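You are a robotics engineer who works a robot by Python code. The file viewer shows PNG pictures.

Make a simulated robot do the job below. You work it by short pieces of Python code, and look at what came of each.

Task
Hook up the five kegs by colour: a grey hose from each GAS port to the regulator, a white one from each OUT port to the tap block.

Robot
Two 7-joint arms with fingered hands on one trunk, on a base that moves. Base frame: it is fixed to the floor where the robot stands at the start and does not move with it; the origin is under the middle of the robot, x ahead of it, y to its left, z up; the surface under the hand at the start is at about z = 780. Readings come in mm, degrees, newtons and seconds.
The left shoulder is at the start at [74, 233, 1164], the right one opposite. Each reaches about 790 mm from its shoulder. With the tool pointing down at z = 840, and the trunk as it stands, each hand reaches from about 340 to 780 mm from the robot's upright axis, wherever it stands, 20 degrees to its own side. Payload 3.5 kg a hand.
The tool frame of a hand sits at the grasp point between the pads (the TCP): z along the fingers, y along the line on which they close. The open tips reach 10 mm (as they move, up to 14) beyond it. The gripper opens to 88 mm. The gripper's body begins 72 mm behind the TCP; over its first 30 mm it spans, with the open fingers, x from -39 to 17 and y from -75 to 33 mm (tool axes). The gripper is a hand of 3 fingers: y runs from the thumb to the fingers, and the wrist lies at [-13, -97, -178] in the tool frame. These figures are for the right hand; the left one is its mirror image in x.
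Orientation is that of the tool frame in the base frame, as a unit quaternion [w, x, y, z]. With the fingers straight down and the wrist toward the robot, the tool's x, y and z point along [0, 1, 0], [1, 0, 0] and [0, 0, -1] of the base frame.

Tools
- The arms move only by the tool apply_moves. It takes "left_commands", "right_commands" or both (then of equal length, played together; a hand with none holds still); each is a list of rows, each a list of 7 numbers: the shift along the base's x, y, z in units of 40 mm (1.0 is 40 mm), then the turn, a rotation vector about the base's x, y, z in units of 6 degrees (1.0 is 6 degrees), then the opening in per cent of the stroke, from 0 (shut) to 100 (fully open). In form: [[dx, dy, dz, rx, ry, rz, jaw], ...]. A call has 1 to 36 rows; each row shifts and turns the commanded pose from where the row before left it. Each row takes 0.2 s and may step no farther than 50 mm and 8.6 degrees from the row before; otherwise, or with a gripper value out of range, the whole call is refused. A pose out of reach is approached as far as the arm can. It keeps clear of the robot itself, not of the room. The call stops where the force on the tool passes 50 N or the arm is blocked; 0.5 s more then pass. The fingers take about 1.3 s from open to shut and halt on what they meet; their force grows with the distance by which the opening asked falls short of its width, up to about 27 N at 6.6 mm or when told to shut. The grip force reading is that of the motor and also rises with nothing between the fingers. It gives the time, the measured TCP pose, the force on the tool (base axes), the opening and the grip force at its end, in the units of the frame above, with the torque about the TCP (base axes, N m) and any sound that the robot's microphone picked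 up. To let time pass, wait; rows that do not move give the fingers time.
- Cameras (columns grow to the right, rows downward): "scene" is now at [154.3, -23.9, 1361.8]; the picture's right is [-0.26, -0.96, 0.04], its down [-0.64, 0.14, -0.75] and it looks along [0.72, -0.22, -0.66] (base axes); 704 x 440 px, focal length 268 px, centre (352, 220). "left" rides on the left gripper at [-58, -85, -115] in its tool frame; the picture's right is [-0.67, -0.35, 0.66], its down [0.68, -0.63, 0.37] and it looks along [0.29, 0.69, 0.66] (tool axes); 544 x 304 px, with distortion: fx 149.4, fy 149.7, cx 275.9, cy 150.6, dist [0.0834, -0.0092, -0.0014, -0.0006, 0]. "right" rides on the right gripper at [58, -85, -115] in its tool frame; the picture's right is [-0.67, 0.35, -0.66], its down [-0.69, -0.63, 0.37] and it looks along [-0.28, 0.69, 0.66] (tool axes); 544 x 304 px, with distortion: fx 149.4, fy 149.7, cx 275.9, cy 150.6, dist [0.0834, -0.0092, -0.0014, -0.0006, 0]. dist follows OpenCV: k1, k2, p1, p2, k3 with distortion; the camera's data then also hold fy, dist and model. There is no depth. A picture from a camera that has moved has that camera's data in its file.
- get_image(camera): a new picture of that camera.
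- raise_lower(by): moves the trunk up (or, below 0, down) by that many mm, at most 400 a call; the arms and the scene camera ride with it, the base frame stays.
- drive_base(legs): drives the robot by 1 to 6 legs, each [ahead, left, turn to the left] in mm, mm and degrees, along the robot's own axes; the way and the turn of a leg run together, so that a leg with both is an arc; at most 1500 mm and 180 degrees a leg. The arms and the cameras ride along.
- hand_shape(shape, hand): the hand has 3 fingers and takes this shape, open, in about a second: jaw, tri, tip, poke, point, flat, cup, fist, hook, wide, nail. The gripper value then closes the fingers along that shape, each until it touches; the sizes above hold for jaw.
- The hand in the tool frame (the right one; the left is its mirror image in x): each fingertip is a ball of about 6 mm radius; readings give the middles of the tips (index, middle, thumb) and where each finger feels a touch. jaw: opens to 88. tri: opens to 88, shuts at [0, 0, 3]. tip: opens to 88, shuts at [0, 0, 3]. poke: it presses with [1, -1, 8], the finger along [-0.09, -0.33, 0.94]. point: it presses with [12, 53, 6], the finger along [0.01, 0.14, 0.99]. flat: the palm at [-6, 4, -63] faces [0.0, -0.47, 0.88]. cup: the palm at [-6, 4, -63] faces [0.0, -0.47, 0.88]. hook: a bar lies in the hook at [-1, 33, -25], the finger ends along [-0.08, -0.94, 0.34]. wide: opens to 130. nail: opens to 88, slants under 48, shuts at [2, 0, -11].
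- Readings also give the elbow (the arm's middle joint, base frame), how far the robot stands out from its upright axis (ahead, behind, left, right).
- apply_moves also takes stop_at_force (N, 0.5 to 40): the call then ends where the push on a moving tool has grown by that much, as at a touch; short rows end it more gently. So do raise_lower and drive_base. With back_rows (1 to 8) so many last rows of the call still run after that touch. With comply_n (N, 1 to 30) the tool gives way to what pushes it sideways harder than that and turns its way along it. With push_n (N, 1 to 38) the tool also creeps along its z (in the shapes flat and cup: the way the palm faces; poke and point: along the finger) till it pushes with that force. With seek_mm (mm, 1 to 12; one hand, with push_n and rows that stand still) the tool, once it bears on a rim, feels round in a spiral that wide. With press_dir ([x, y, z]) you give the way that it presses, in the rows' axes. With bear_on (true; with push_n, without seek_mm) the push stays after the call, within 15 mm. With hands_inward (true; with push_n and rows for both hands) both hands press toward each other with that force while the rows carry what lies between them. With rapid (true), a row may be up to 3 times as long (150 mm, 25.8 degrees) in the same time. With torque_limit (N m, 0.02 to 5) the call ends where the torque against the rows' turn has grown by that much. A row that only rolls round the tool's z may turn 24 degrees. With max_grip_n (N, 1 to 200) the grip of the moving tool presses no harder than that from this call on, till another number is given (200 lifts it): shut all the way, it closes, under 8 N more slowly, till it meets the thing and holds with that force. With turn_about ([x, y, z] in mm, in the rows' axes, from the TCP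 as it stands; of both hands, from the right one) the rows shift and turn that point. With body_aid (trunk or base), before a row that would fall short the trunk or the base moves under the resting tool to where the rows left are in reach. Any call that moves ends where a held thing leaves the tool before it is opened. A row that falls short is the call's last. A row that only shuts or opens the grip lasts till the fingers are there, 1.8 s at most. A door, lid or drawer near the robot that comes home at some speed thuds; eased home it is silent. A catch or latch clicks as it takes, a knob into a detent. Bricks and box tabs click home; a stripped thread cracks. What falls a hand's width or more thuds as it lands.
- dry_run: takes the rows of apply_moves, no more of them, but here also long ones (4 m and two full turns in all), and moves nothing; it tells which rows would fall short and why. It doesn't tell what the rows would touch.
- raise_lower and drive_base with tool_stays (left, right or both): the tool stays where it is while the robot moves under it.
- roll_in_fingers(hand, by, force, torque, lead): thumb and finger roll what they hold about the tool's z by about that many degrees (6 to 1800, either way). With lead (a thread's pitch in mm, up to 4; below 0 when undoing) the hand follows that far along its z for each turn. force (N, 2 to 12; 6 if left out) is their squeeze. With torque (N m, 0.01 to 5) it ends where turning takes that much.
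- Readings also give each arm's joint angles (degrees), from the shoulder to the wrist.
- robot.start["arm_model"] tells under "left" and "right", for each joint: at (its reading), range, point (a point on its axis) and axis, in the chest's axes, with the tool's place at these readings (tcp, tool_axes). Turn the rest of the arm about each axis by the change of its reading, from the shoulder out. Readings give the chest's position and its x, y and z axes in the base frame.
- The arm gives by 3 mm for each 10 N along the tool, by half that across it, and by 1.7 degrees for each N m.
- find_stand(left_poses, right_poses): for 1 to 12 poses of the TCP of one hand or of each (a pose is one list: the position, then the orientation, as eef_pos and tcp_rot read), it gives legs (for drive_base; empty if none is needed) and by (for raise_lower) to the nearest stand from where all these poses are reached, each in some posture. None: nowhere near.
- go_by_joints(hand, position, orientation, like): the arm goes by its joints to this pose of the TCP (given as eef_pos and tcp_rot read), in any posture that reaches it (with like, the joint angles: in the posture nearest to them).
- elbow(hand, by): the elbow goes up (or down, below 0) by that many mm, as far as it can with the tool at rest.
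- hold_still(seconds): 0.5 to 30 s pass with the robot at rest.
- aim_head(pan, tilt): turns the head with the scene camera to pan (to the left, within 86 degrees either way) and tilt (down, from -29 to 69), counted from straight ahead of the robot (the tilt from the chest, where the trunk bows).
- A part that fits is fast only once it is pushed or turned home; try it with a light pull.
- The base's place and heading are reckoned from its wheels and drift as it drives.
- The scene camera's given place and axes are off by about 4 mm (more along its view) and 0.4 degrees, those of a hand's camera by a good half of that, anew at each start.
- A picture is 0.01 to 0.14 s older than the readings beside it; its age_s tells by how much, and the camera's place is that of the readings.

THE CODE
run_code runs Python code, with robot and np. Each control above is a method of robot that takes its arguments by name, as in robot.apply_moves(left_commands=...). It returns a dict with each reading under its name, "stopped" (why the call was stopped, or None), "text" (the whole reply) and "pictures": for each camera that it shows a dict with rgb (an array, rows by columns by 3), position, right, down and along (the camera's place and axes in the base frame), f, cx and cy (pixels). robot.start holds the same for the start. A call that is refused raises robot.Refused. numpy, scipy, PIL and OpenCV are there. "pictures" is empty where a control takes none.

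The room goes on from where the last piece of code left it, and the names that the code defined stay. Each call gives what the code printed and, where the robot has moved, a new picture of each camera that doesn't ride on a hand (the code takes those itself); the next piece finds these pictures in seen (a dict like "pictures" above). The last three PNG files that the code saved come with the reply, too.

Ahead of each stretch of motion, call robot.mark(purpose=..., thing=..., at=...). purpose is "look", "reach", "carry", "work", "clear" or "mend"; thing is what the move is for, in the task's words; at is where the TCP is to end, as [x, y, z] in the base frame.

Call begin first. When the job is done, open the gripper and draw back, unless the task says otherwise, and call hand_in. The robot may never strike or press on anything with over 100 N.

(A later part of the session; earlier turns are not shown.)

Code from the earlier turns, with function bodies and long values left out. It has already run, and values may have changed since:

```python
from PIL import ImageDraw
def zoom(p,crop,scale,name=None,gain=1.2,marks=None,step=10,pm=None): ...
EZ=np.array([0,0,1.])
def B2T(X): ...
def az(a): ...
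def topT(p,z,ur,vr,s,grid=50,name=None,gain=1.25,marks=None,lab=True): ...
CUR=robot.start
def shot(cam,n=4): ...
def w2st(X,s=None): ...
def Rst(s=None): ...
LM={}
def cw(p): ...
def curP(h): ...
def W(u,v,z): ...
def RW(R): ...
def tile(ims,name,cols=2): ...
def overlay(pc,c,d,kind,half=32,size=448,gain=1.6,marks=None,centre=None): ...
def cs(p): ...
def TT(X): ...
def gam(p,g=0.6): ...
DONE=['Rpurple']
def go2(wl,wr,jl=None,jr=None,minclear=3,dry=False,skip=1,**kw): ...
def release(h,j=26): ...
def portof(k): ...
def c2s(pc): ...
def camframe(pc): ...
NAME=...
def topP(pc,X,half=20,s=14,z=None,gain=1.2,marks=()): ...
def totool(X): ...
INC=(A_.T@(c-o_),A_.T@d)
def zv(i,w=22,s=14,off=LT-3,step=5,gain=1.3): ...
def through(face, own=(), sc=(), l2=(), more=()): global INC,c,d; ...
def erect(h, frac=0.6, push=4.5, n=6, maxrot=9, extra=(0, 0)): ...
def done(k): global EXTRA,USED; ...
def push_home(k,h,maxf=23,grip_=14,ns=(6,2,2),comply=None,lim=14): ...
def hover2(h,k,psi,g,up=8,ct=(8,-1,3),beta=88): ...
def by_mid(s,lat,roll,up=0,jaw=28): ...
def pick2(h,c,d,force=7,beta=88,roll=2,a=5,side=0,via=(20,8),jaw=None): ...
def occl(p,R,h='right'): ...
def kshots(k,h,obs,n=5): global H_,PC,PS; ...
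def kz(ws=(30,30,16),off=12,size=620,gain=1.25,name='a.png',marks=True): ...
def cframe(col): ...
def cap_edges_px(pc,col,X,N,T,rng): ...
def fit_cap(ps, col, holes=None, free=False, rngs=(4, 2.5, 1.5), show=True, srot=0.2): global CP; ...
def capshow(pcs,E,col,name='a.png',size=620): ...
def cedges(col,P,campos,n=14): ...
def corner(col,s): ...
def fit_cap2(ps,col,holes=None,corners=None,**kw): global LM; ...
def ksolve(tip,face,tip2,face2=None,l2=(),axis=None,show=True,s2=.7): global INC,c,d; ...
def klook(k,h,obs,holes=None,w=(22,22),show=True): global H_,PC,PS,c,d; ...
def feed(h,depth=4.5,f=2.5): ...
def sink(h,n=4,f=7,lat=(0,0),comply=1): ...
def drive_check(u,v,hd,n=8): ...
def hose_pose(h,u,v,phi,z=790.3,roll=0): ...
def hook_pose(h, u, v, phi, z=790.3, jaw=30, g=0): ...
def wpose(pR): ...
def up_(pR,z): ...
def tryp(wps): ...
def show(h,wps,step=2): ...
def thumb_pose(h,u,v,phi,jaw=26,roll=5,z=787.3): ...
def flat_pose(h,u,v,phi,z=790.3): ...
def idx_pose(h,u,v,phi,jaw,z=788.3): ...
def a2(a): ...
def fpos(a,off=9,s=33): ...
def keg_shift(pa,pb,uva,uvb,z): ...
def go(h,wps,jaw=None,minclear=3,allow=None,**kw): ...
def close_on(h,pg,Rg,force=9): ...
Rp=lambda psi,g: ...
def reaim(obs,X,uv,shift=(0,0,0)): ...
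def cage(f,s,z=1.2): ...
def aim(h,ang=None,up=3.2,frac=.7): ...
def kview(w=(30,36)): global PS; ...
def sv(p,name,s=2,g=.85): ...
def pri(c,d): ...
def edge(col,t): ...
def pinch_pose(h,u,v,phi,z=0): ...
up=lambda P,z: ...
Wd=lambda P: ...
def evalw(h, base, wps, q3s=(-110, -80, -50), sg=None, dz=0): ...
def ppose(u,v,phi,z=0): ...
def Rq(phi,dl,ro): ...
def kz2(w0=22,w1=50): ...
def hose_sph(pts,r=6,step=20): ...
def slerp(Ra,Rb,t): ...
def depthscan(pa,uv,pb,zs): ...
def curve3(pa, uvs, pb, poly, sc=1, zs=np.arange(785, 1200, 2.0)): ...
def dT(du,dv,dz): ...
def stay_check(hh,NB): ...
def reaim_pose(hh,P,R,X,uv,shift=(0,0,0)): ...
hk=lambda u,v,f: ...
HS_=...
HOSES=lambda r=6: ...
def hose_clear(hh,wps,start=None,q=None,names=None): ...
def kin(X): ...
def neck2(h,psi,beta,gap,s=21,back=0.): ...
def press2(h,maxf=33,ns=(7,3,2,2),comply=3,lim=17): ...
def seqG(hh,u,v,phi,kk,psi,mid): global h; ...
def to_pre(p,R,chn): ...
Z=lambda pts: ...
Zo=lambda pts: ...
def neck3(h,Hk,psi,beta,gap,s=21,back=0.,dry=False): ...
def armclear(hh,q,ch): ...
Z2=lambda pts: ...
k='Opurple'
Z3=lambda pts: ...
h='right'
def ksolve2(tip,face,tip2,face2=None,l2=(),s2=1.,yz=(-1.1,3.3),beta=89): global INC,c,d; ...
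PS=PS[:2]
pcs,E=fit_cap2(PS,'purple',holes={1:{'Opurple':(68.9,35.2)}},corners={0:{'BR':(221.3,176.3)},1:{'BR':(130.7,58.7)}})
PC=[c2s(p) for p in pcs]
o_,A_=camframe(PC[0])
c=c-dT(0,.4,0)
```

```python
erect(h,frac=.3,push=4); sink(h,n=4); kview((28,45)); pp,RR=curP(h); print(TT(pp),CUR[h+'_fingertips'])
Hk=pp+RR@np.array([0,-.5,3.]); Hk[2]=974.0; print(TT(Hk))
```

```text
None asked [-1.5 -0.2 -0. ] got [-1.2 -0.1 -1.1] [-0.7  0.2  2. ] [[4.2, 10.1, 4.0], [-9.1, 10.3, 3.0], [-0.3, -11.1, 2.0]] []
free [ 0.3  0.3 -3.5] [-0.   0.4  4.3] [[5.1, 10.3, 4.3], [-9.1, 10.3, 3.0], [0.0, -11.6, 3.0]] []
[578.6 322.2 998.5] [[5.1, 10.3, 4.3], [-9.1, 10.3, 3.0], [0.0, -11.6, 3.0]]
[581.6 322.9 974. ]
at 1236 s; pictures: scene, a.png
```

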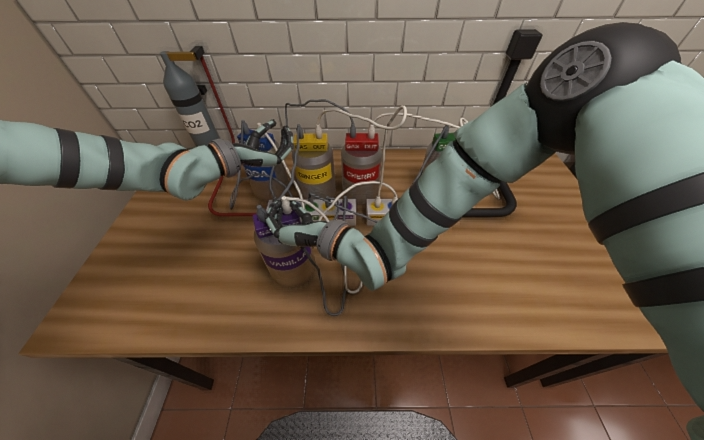

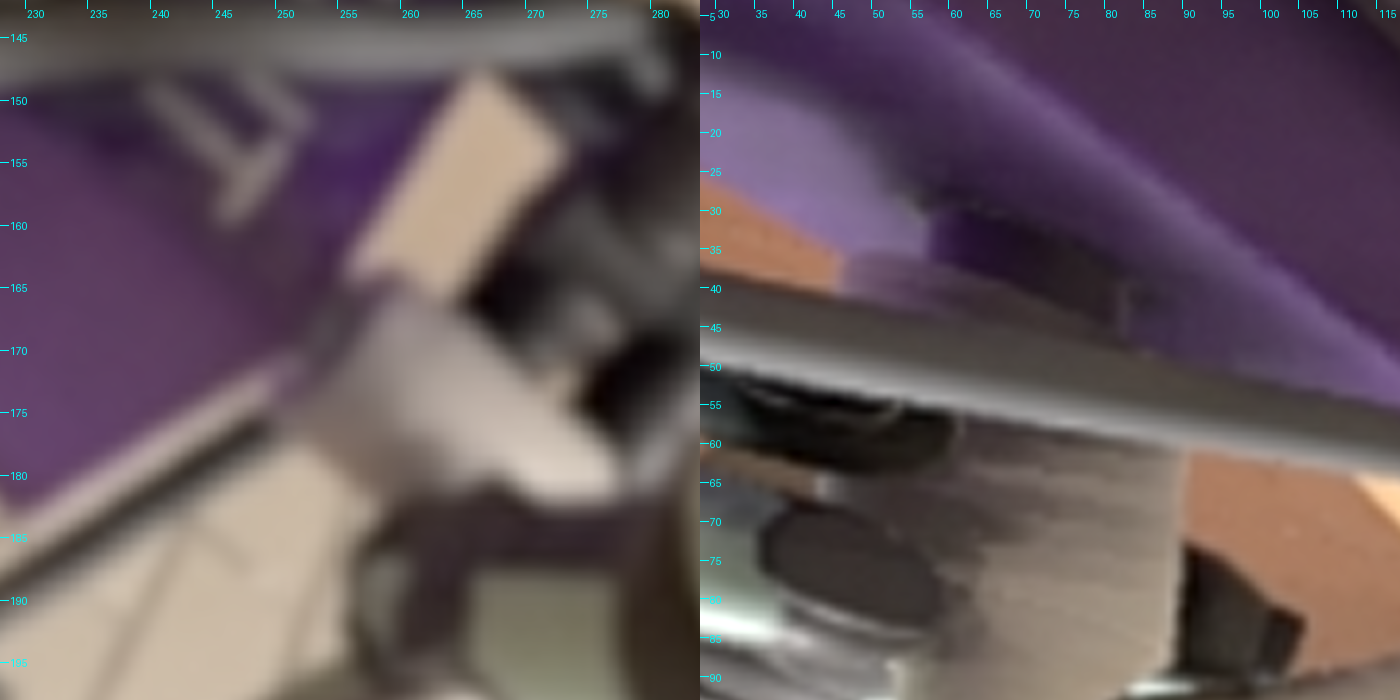

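```python
ok=push_home(k,h,maxf=25,grip_=22,ns=(7,2,2),comply=1.5,lim=10); print(ok,TT(curP(h)[0])); kview((28,45))
```

```text
False F [ 0.47  1.03 16.2 ] moved [ 0.61  0.65 -8.  ] ['heard: snap'] [[5.1, 10.3, 4.3], [-10.2, 10.3, 2.4], [-0.7, -11.5, 2.2]]
True [579.2 322.9 990.5]
at 1238 s; pictures: scene, a.png
```

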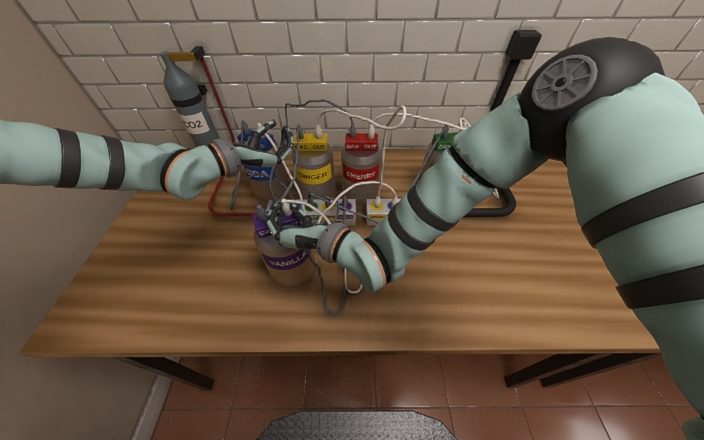

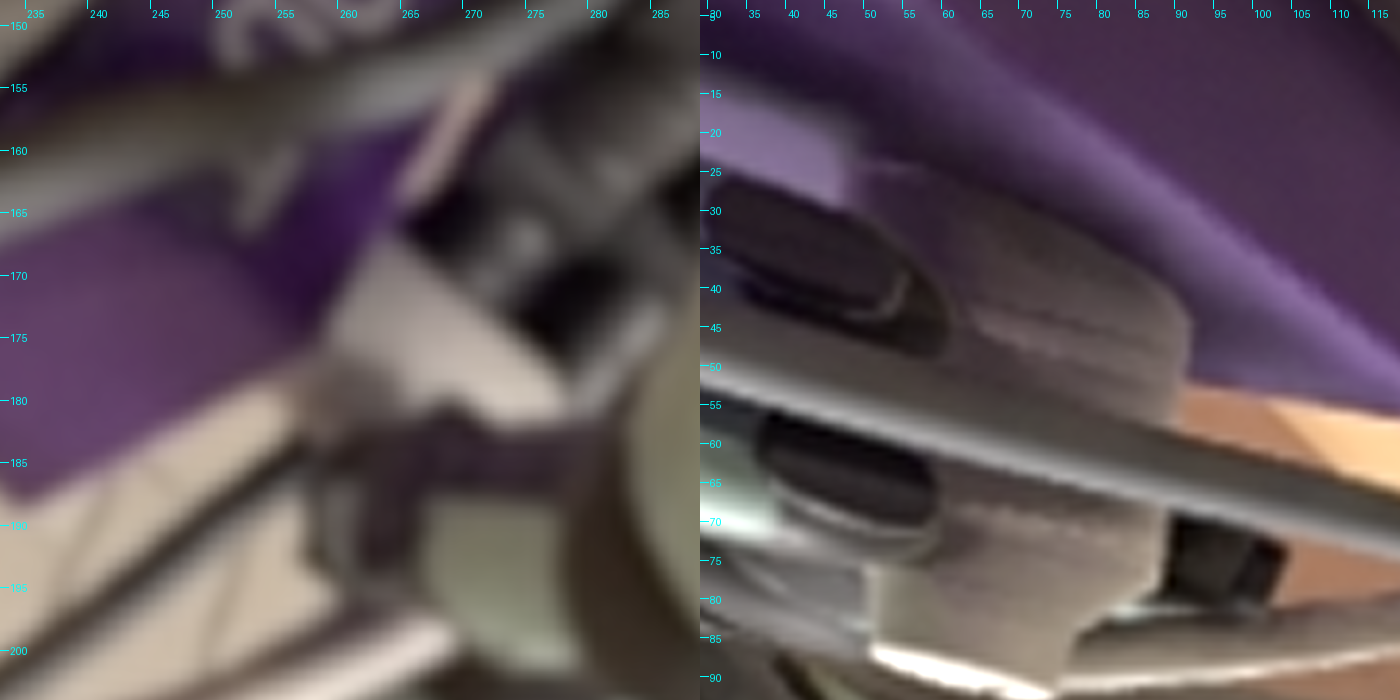

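```python
h='right'; pr,Rr=curP(h); Fr=Rst().T@az(22); wb=(pr-48*Fr+26*EZ,Rp(22,80))
robot.mark(purpose='clear',thing='let go of the vanilla OUT plug',at=[float(x) for x in wb[0]])
show(h,[wb],1)
release(h,24); go(h,[(pr-20*Fr+16*EZ,Rp(22,84)),wb],vmax=16)
PG=[shot('scene',6),shot('right',5),shot('left',5)]
zoom(gam(PG[0],.8),(220,150,420,330),7,step=10).save('a.png'); sv(PG[1],'b.png',2); sv(PG[2],'c.png',2)
```

```text
0 [579. 323. 990.] [ 119.   20. -129.  109.  -15.  -76.   91.] 0.0 (4, 'purple', 1) elbow [ 446.   13. 1253.]
1 [568. 318. 997.] [ 120.   21. -129.  113.  -13.  -76.   90.] 0.0 (12, 'purple', 0) elbow [ 443.    8. 1266.]
2 [ 544.  308. 1011.] [ 125.   24. -128.  120.  -10.  -74.   90.] 0.0 (33, 'purple', 0) elbow [ 434.   -1. 1292.]
3 [ 535.  305. 1016.] [ 126.   25. -128.  123.   -9.  -73.   90.] 0.0 (43, 'purple', 0) elbow [ 431.   -4. 1301.]
t 1240.9 stop=None | T [ 536.2  305.2 1019. ] F [-0.6 -0.2 -0.2] w 20.5 gf 0.1 q [ 128   26 -127  124   -8  -74   90] || right joints allow a turn about the tool's z of: [160.0, -40.0]
at 1241 s; pictures: scene, a.png, b.png, c.png
```

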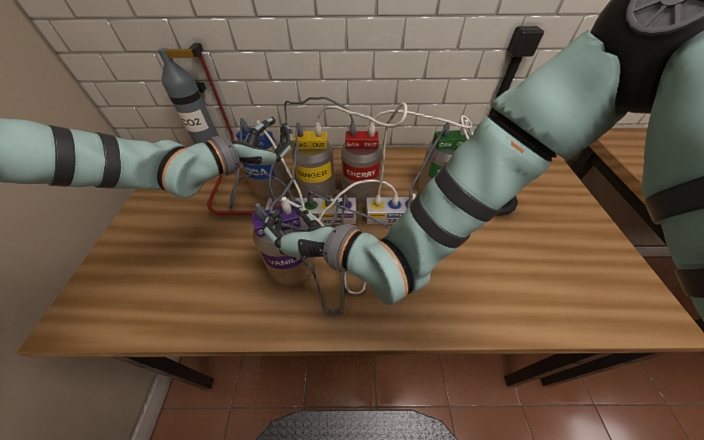

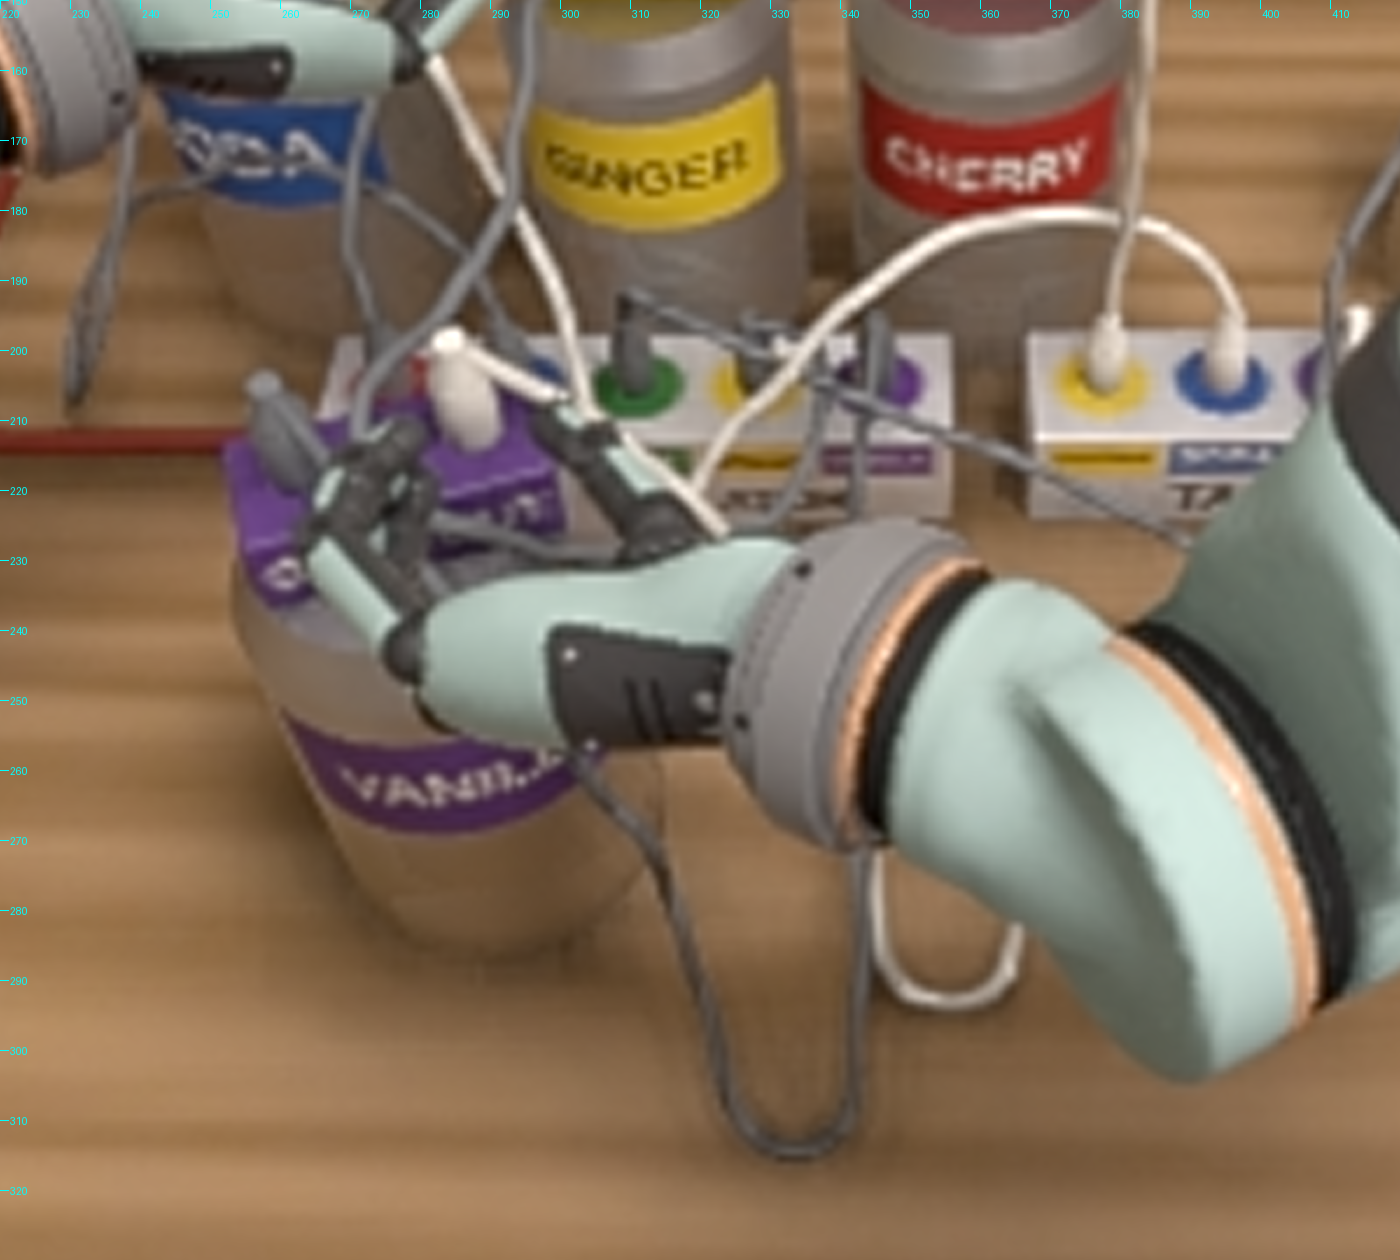

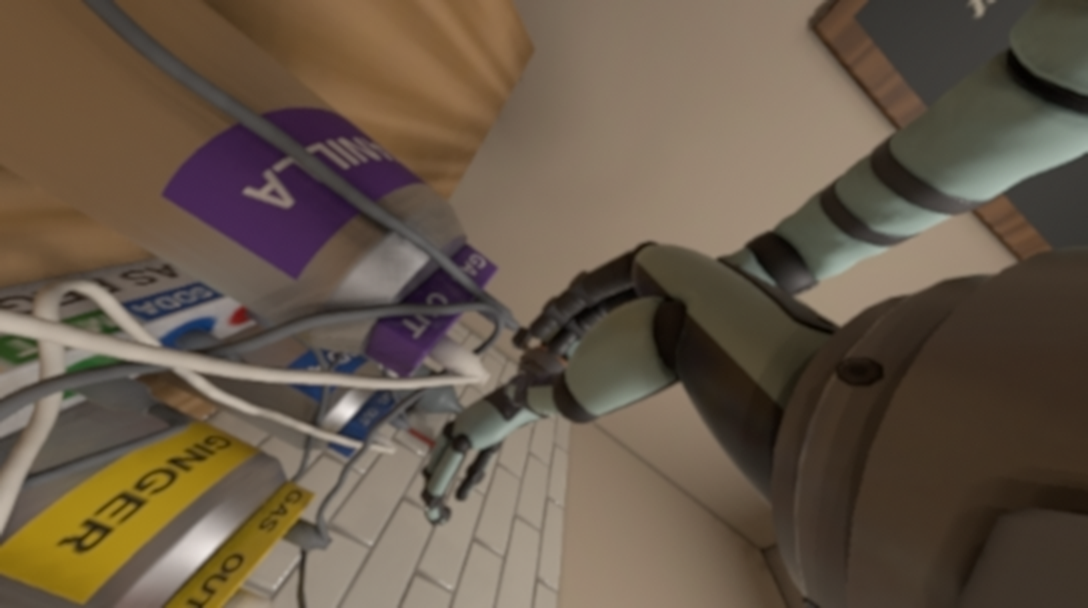

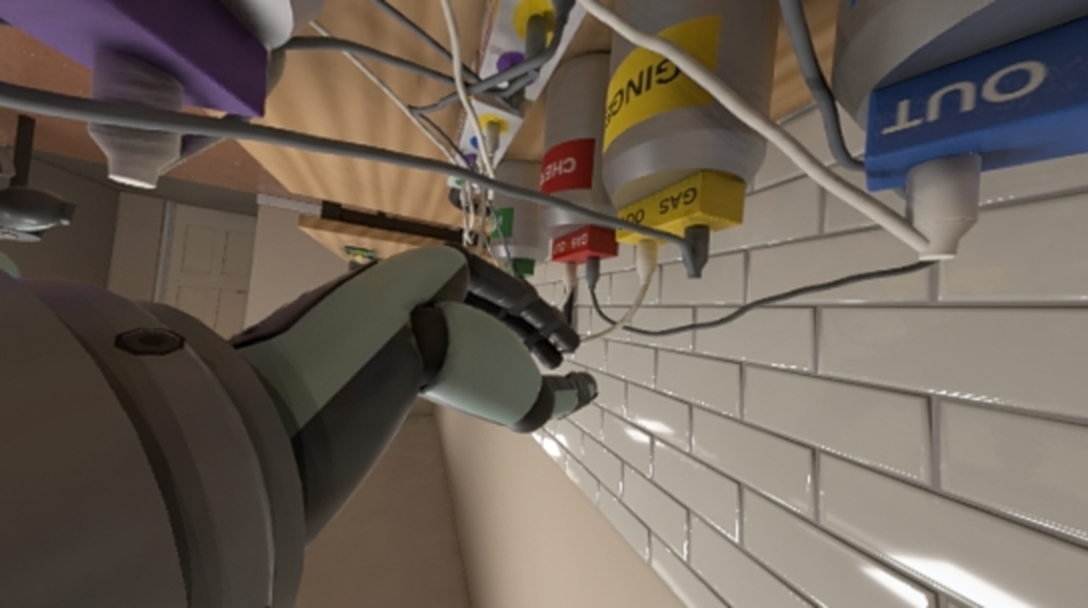

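```python
HS_['W1']=[(582,324,1012),(560,265,960),(520,210,850),(500,180,790)]
pr,Rr=curP('right'); pl,Rl=curP('left')
h='right'; Rre=Rq(100,40,58); wr=[(W(530,215,1070),slerp(Rr,Rre,.3)),(W(560,20,1075),slerp(Rr,Rre,.75)),(W(590,-170,1060),Rre)]
h='left'; Rle=Rq(-100,55,66); wl=[(W(705,430,1115),slerp(Rl,Rle,.3)),(W(620,600,1090),Rle)]
show('right',wr,3); show('left',wl,3); hose_clear('right',wr); hose_clear('left',wl); go2(wl,wr,jl=70,jr=70,dry=True,vmax=36)
```

```text
0 [ 536.  305. 1019.] [ 128.   26. -127.  123.   -8.  -74.   90.] 0.0 (44, 'purple', 0) elbow [ 430.   -4. 1303.]
3 [ 532.  230. 1058.] [ 125.   40. -126.  137.   -2.  -86.   94.] 0.0 (103, 'post19', 0) elbow [ 425.  -82. 1306.]
6 [ 546.  111. 1073.] [ 131.   50. -145.  142.   -5. -100.  121.] 0.06 (191, 'post19', 0) elbow [ 396. -132. 1330.]
9 [ 565.   -9. 1072.] [ 123.   82. -145.  142.  -25.  -79.  115.] 0.04 (208, 'table', 9) elbow [ 307. -270. 1285.]
12 [ 583. -128. 1063.] [ 122.  105. -145.  134.  -42.  -57.  119.] 0.0 (210, 'table', 9) elbow [ 206. -320. 1248.]
14 [ 590. -170. 1060.] [ 122.  109. -145.  129.  -48.  -51.  125.] 0.0 (209, 'table', 9) elbow [ 185. -325. 1240.]
0 [ 732.  347. 1066.] [ 111.   66. -125.  101.  -70.  -35.   62.] 0.0 (50, 'purple', 5) elbow [ 391.  613. 1257.]
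3 [ 714.  401. 1098.] [ 111.   77. -123.  107.  -73.  -36.   77.] 0.0 (71, 'post1', 5) elbow [ 348.  654. 1260.]
6 [ 685.  469. 1109.] [ 109.   90. -122.  113.  -73.  -41.   94.] 0.0 (108, 'post1', 5) elbow [ 294.  692. 1252.]
9 [ 653.  534. 1100.] [ 105.  101. -122.  117.  -71.  -45.  112.] 0.0 (148, 'post1', 1) elbow [ 242.  715. 1242.]
12 [ 623.  594. 1091.] [ 103.  110. -122.  119.  -71.  -45.  131.] 0.0 (167, 'lwall', 16) elbow [ 192.  725. 1237.]
13 [ 620.  600. 1090.] [ 103.  111. -123.  119.  -72.  -45.  132.] 0.0 (167, 'lwall', 16) elbow [ 187.  726. 1237.]
right {'W4': (181, 0), 'G1': (38, 0), 'G4': (252, 0), 'G5': (243, 0), 'W5': (88, 6), 'W3': (214, 12), 'W2': (185, 12), 'G3': (187, 0), 'W1': (32, 0), 'G2': (17, 0)}
left {'W4': (96, 0), 'G1': (65, 0), 'G4': (130, 0), 'G5': (143, 0), 'W5': (105, 0), 'W3': (411, 0), 'W2': (207, 0), 'G3': (147, 0), 'W1': (56, 0), 'G2': (27, 0)}
16 rows (52, 'purple', 0, 'right', 1) 0.074 [ 103.  111. -123.  119.  -72.  -45.  132.] [ 122.  109. -145.  129.  -48.  -51.  125.] right hand would fall short: row 7, 8, 9, 10 (row 7: joint 3, 4 at its end (1 is at the shoulder); short by 28.0 mm and 4.0 degrees; another posture of the arm reaches the last pose; with body_aid the robot looks for a place from which the rows are in reach)
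left fingertips at the last pose, as now bent (base frame): [[783.0, 331.0, 1090.0], [787.0, 338.0, 1102.0], [783.0, 355.0, 1082.0]]
right fingertips at the last pose, as now bent (base frame): [[506.0, -361.0, 1065.0], [505.0, -371.0, 1074.0], [484.0, -380.0, 1045.0]]
at 1241 s; pictures: scene
```

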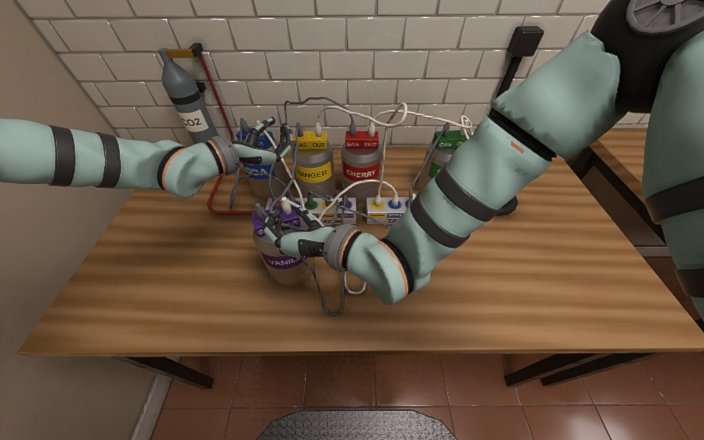

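```python
h='right'; wr=[(W(535,225,1048),Rp(32,74)),(W(565,50,1015),Rq(128,45,52)),(W(590,-190,1010),Rq(115,30,42))]
show('right',wr,3); hose_clear('right',wr)
h='left'; wl=[(W(705,430,1112),slerp(Rl,Rle,.3)),(W(630,600,1070),Rle)]
robot.mark(purpose='clear',thing='draw both hands back from the kegs',at=[float(x) for x in wr[-1][0]])
go2(wl,wr,jl=75,jr=75,vmax=36,minclear=30)
PZ=[shot('scene',10),shot('left',5),shot('right',5)]
zoom(gam(PZ[0],.8),(215,85,525,330),5,step=0).save('a.png'); sv(PZ[1],'b.png',2); sv(PZ[2],'c.png',2)
```

```text
0 [ 536.  305. 1019.] [ 128.   26. -127.  123.   -8.  -74.   90.] 0.0 (44, 'purple', 0) elbow [ 430.   -4. 1303.]
3 [ 537.  218. 1043.] [ 133.   45. -139.  130.  -39.  -59.  104.] 0.0 (107, 'purple', 0) elbow [ 400. -101. 1340.]
6 [ 550.  136. 1031.] [ 124.   59. -140.  135.  -38.  -67.  111.] 0.0 (161, 'purple', 0) elbow [ 388. -180. 1302.]
9 [ 563.   57. 1017.] [ 116.   72. -140.  137.  -35.  -72.  120.] 0.0 (174, 'table', 9) elbow [ 356. -239. 1271.]
12 [ 577.  -65. 1013.] [ 118.   94. -145.  133.  -49.  -53.  129.] 0.0 (186, 'table', 9) elbow [ 259. -303. 1259.]
15 [ 589. -179. 1010.] [ 121.  109. -145.  122.  -67.  -32.  143.] 0.0 (202, 'table', 9) elbow [ 188. -324. 1240.]
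16 [ 590. -190. 1010.] [ 121.  109. -144.  120.  -69.  -30.  146.] 0.0 (204, 'table', 9) elbow [ 184. -325. 1239.]
right {'W4': (181, 0), 'G1': (38, 0), 'G4': (252, 0), 'G5': (243, 0), 'W5': (100, 6), 'W3': (180, 14), 'W2': (163, 13), 'G3': (181, 7), 'W1': (32, 0), 'G2': (17, 0)}
18 rows (51, 'purple', 0, 'right', 1) 0 [  99.  107. -123.  116.  -69.  -50.  134.] [ 121.  109. -144.  120.  -69.  -30.  146.] 
t 1244.9 stop=None | T [ 631.5  598.1 1067.8] F [ 0.7 -0.2  0.1] w 64.2 gf 0.0 q [  96  107 -119  116  -70  -50  134] || left joints allow a turn about the tool's z of: [30.0, -60.0] ; right joints allow a turn about the tool's z of: [70.0, -10.0]
t 1244.9 stop=None | T [ 588.7 -191.5 1008.1] F [-0.5  0.1  0.6] w 68.4 gf 0.2 q [  95  110 -118  121  -70  -30  146] || left joints allow a turn about the tool's z of: [30.0, -60.0] ; right joints allow a turn about the tool's z of: [70.0, -10.0]
at 1245 s; pictures: scene, a.png, b.png, c.png
```

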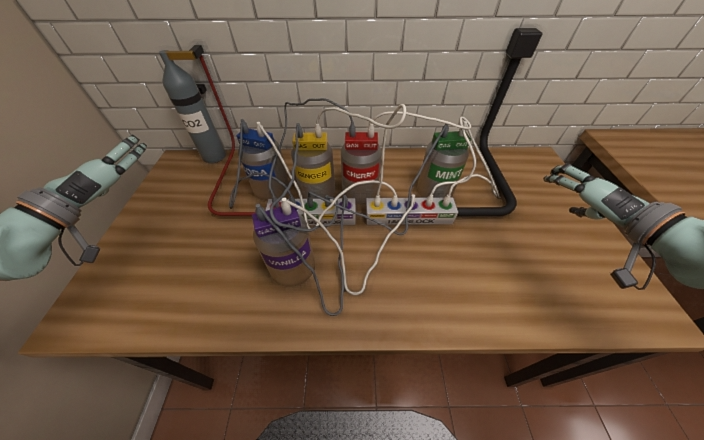

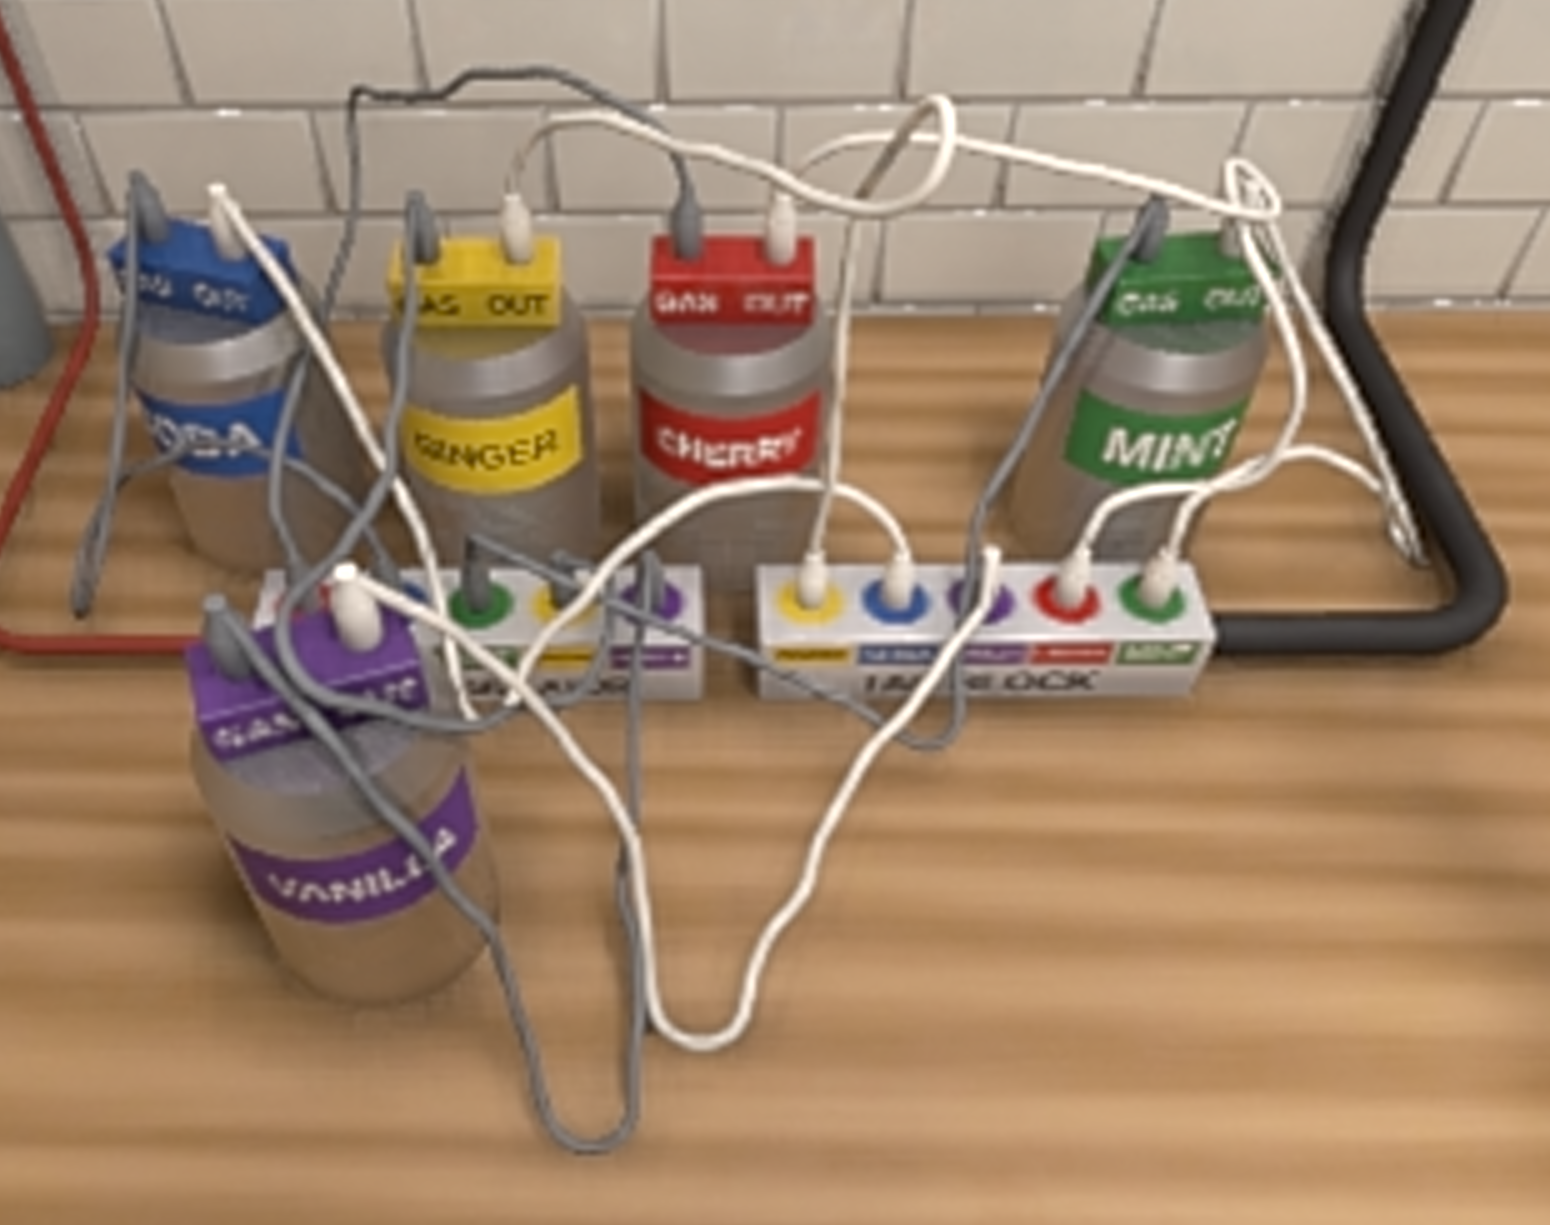

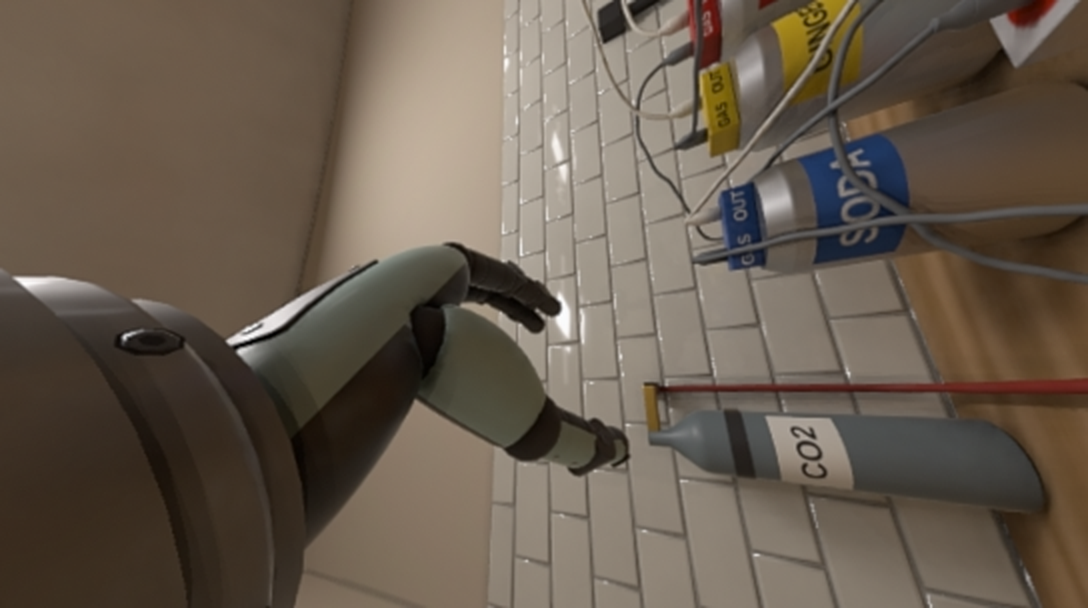

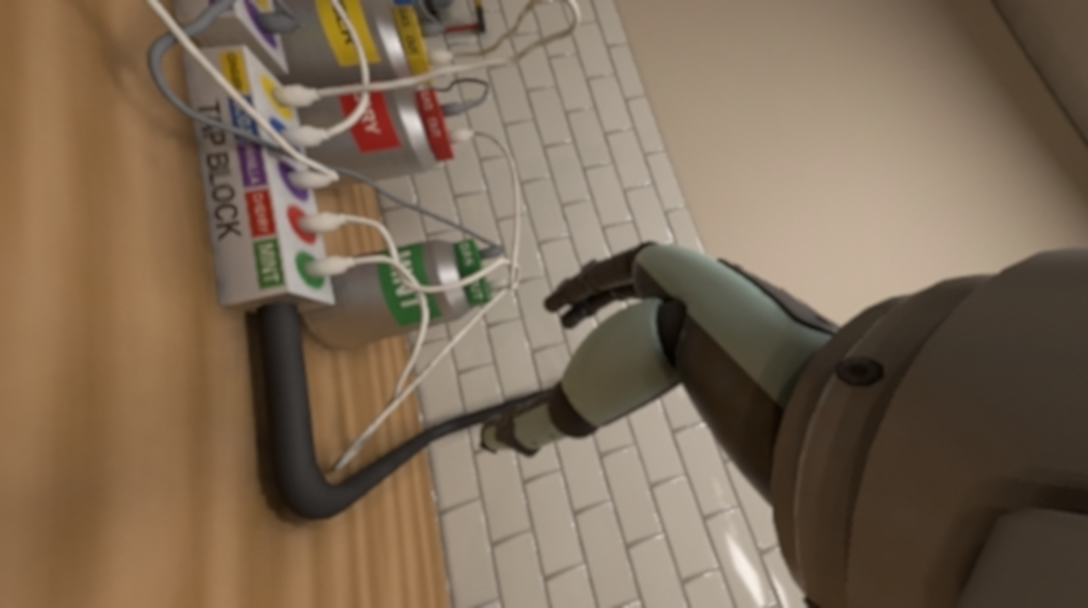

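```python
print(len(DONE),sorted(DONE))
pz=cs(shot('scene',14)); ims=[]
for pre_ in 'GORT':
    for col in('blue','yellow','red','green','purple'):
        kk=pre_+col; X=w2st(LM[kk]); im=overlay(gam(pz,.8),X+13*EZ,-EZ,'g' if pre_ in 'GR' else 'w',size=330,gain=1.15,half=36,centre=X+18*EZ)
        ImageDraw.Draw(im).text((120,315),kk,fill=(255,255,0)); ims.append(im)
tile(ims,'a.png',5)
tile([zoom(gam(PZ[2],.8),(100,15,200,165),6,step=0,gain=1.2),zoom(gam(PZ[1],.8),(320,0,420,150),6,step=0,gain=1.2)],'b.png',2)
```

```text
20 ['Gblue', 'Ggreen', 'Gpurple', 'Gred', 'Gyellow', 'Oblue', 'Ogreen', 'Opurple', 'Ored', 'Oyellow', 'Rblue', 'Rgreen', 'Rpurple', 'Rred', 'Ryellow', 'Tblue', 'Tgreen', 'Tpurple', 'Tred', 'Tyellow']
at 1245 s; pictures: a.png, b.png
```

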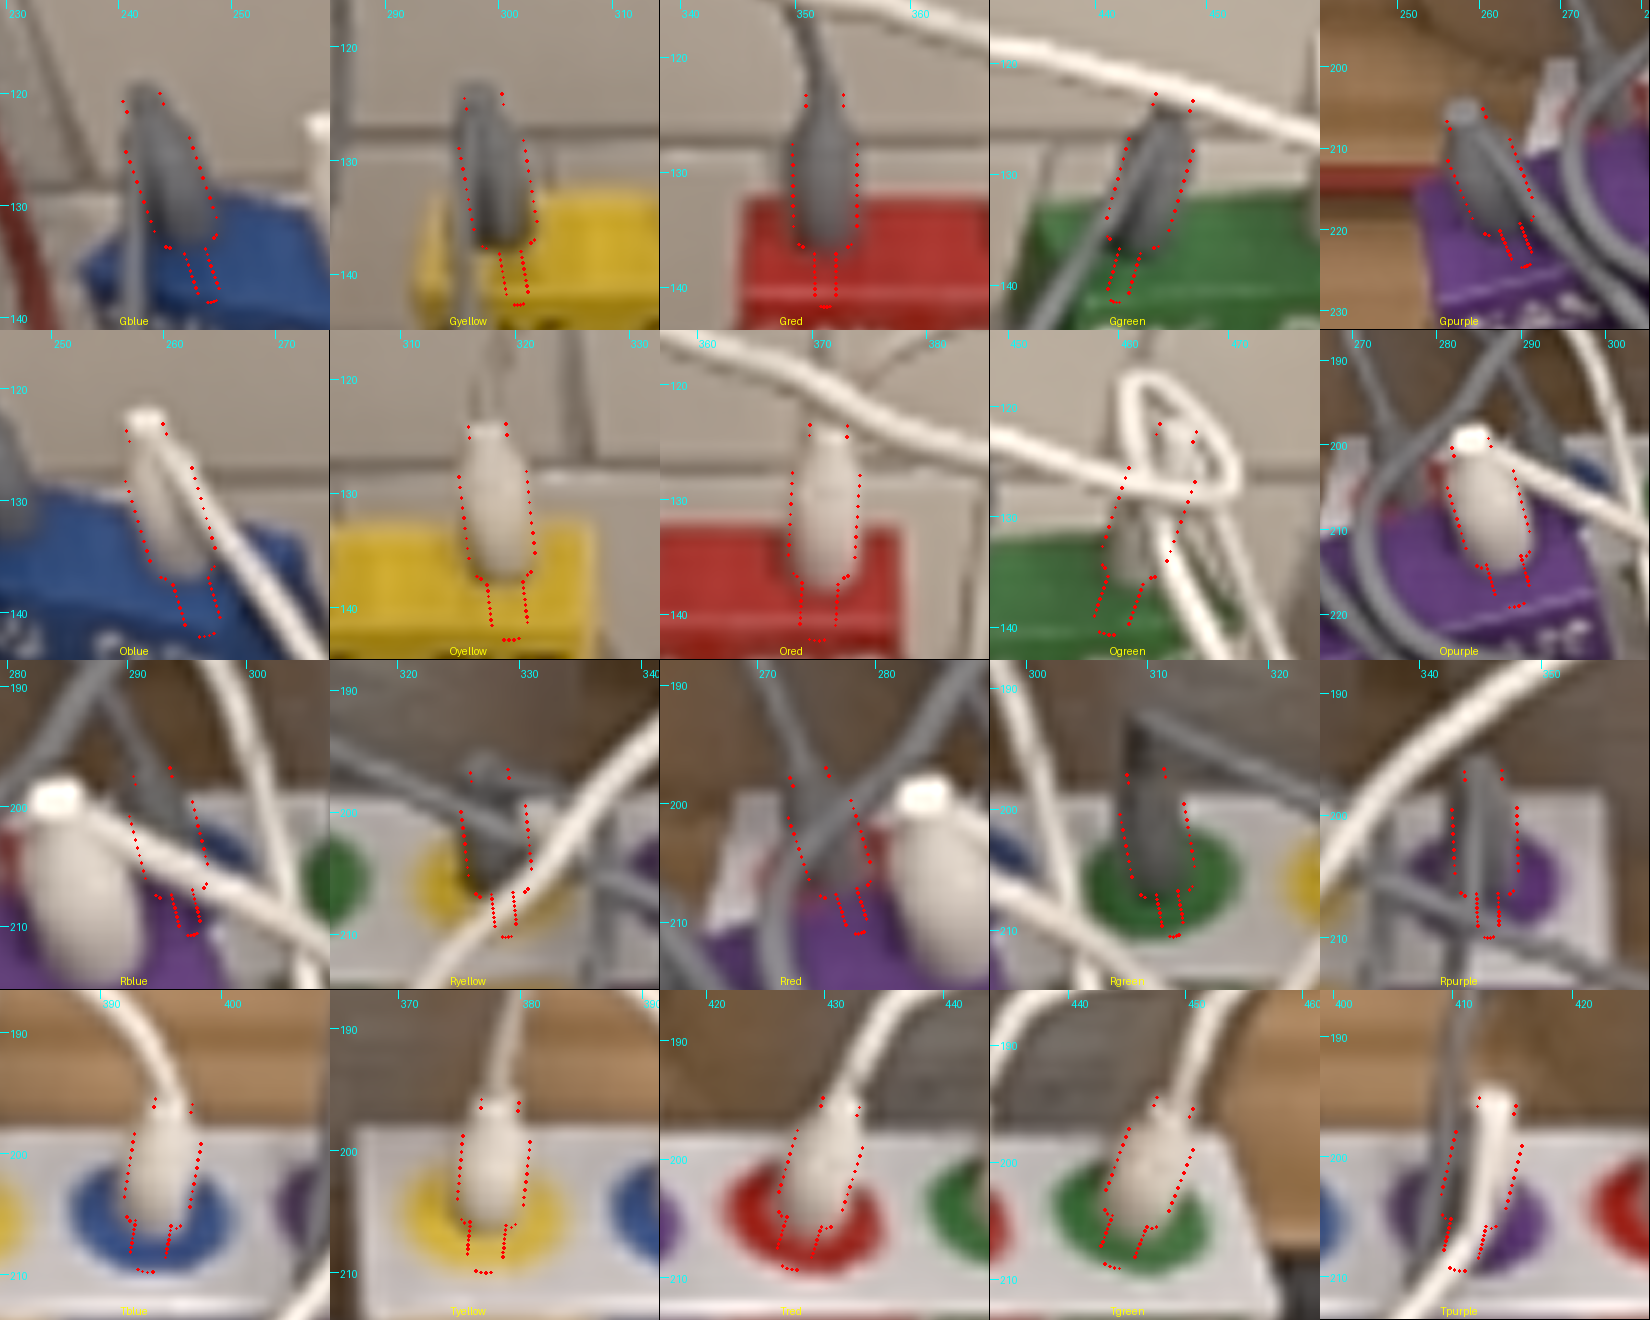

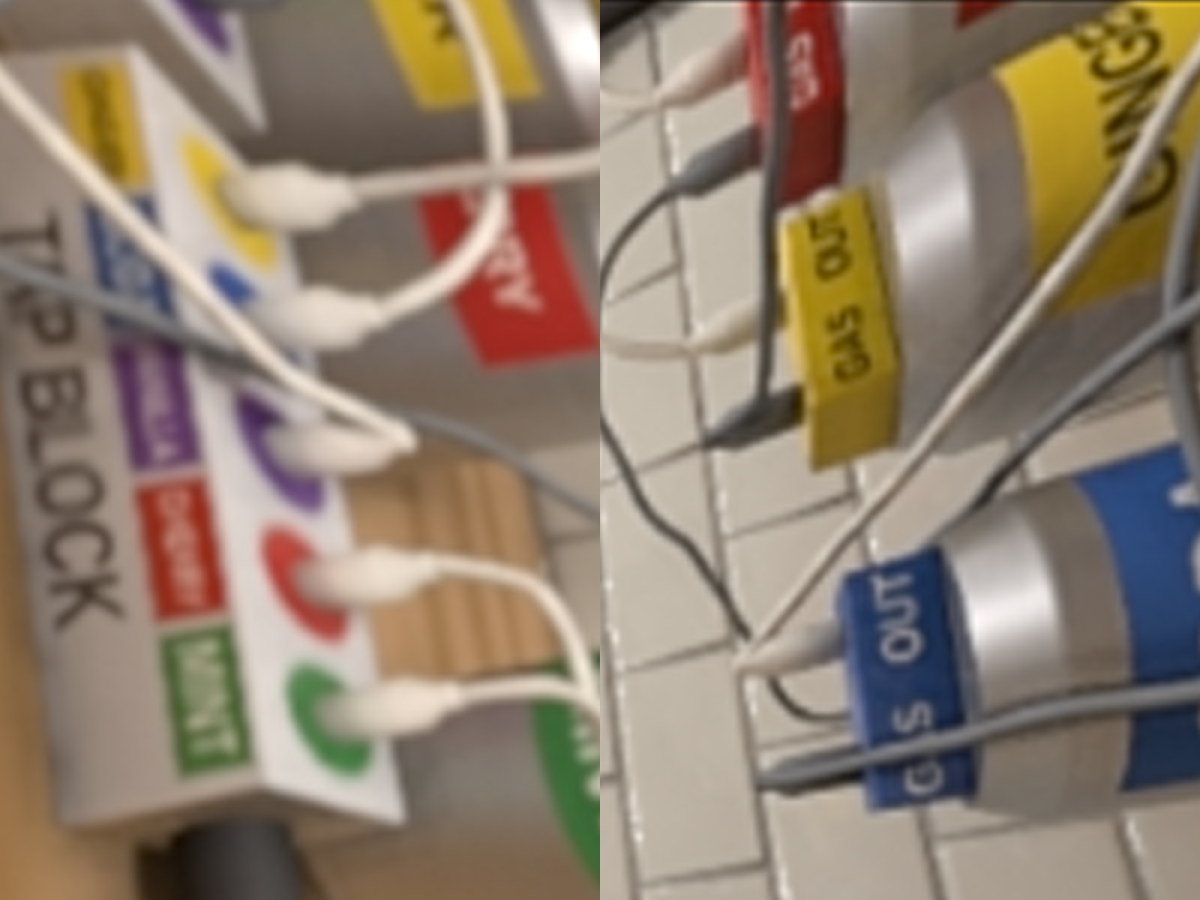

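```python
p0=robot.start['pictures']['scene']
a=topT(p0,974,(500,920),(-150,550),1.8,grid=50,marks=[B2T(LM[x])[:2] for x in LM if x[0] in 'GO']); b=topT(cw(PZ[0]),974,(500,920),(-150,550),1.8,grid=50,marks=[B2T(LM[x])[:2] for x in LM if x[0] in 'GO'])
from PIL import Image as I2
im=I2.new('RGB',(a.width,a.height*2)); im.paste(a,(0,0)); im.paste(b,(0,a.height)); im.save('a.png'); print(CUR['left_force'],CUR['right_force'])
```

```text
[0.6, -0.4, 0.1] [-0.4, 0.3, 0.6]
at 1245 s; pictures: a.png
```

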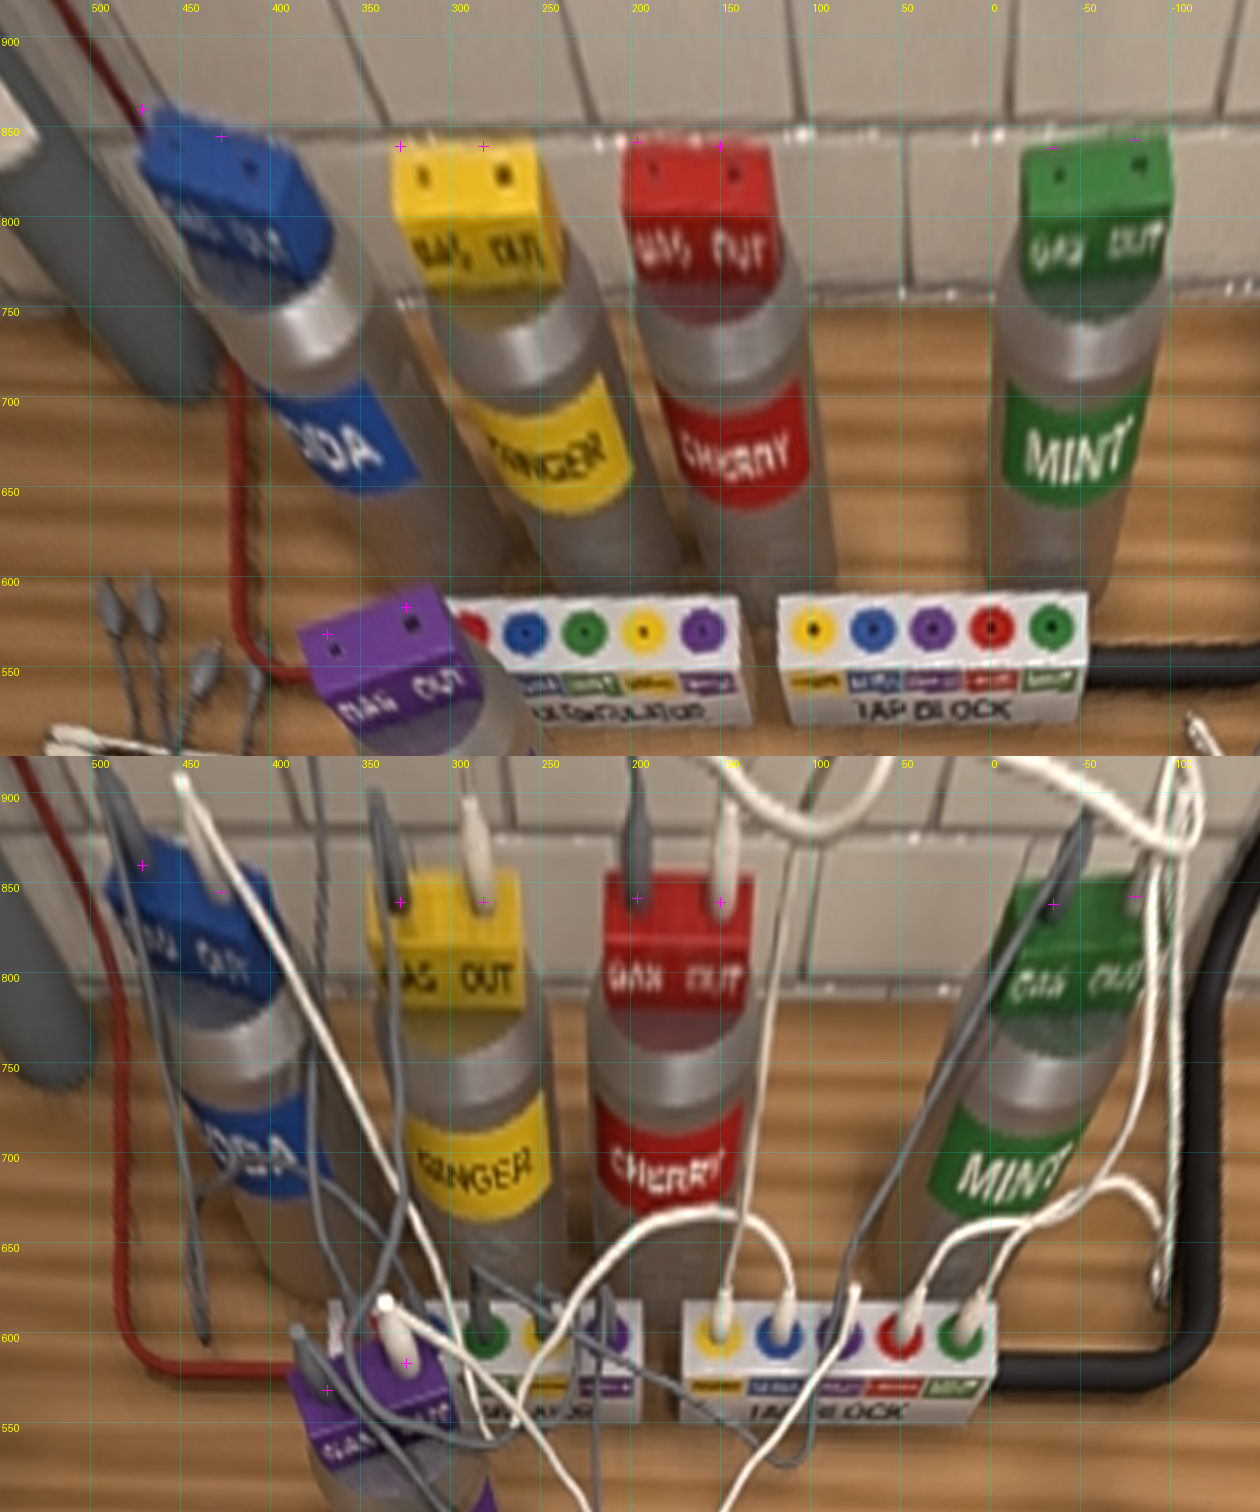

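Request:
hand_in()

```text
Handed in.
```

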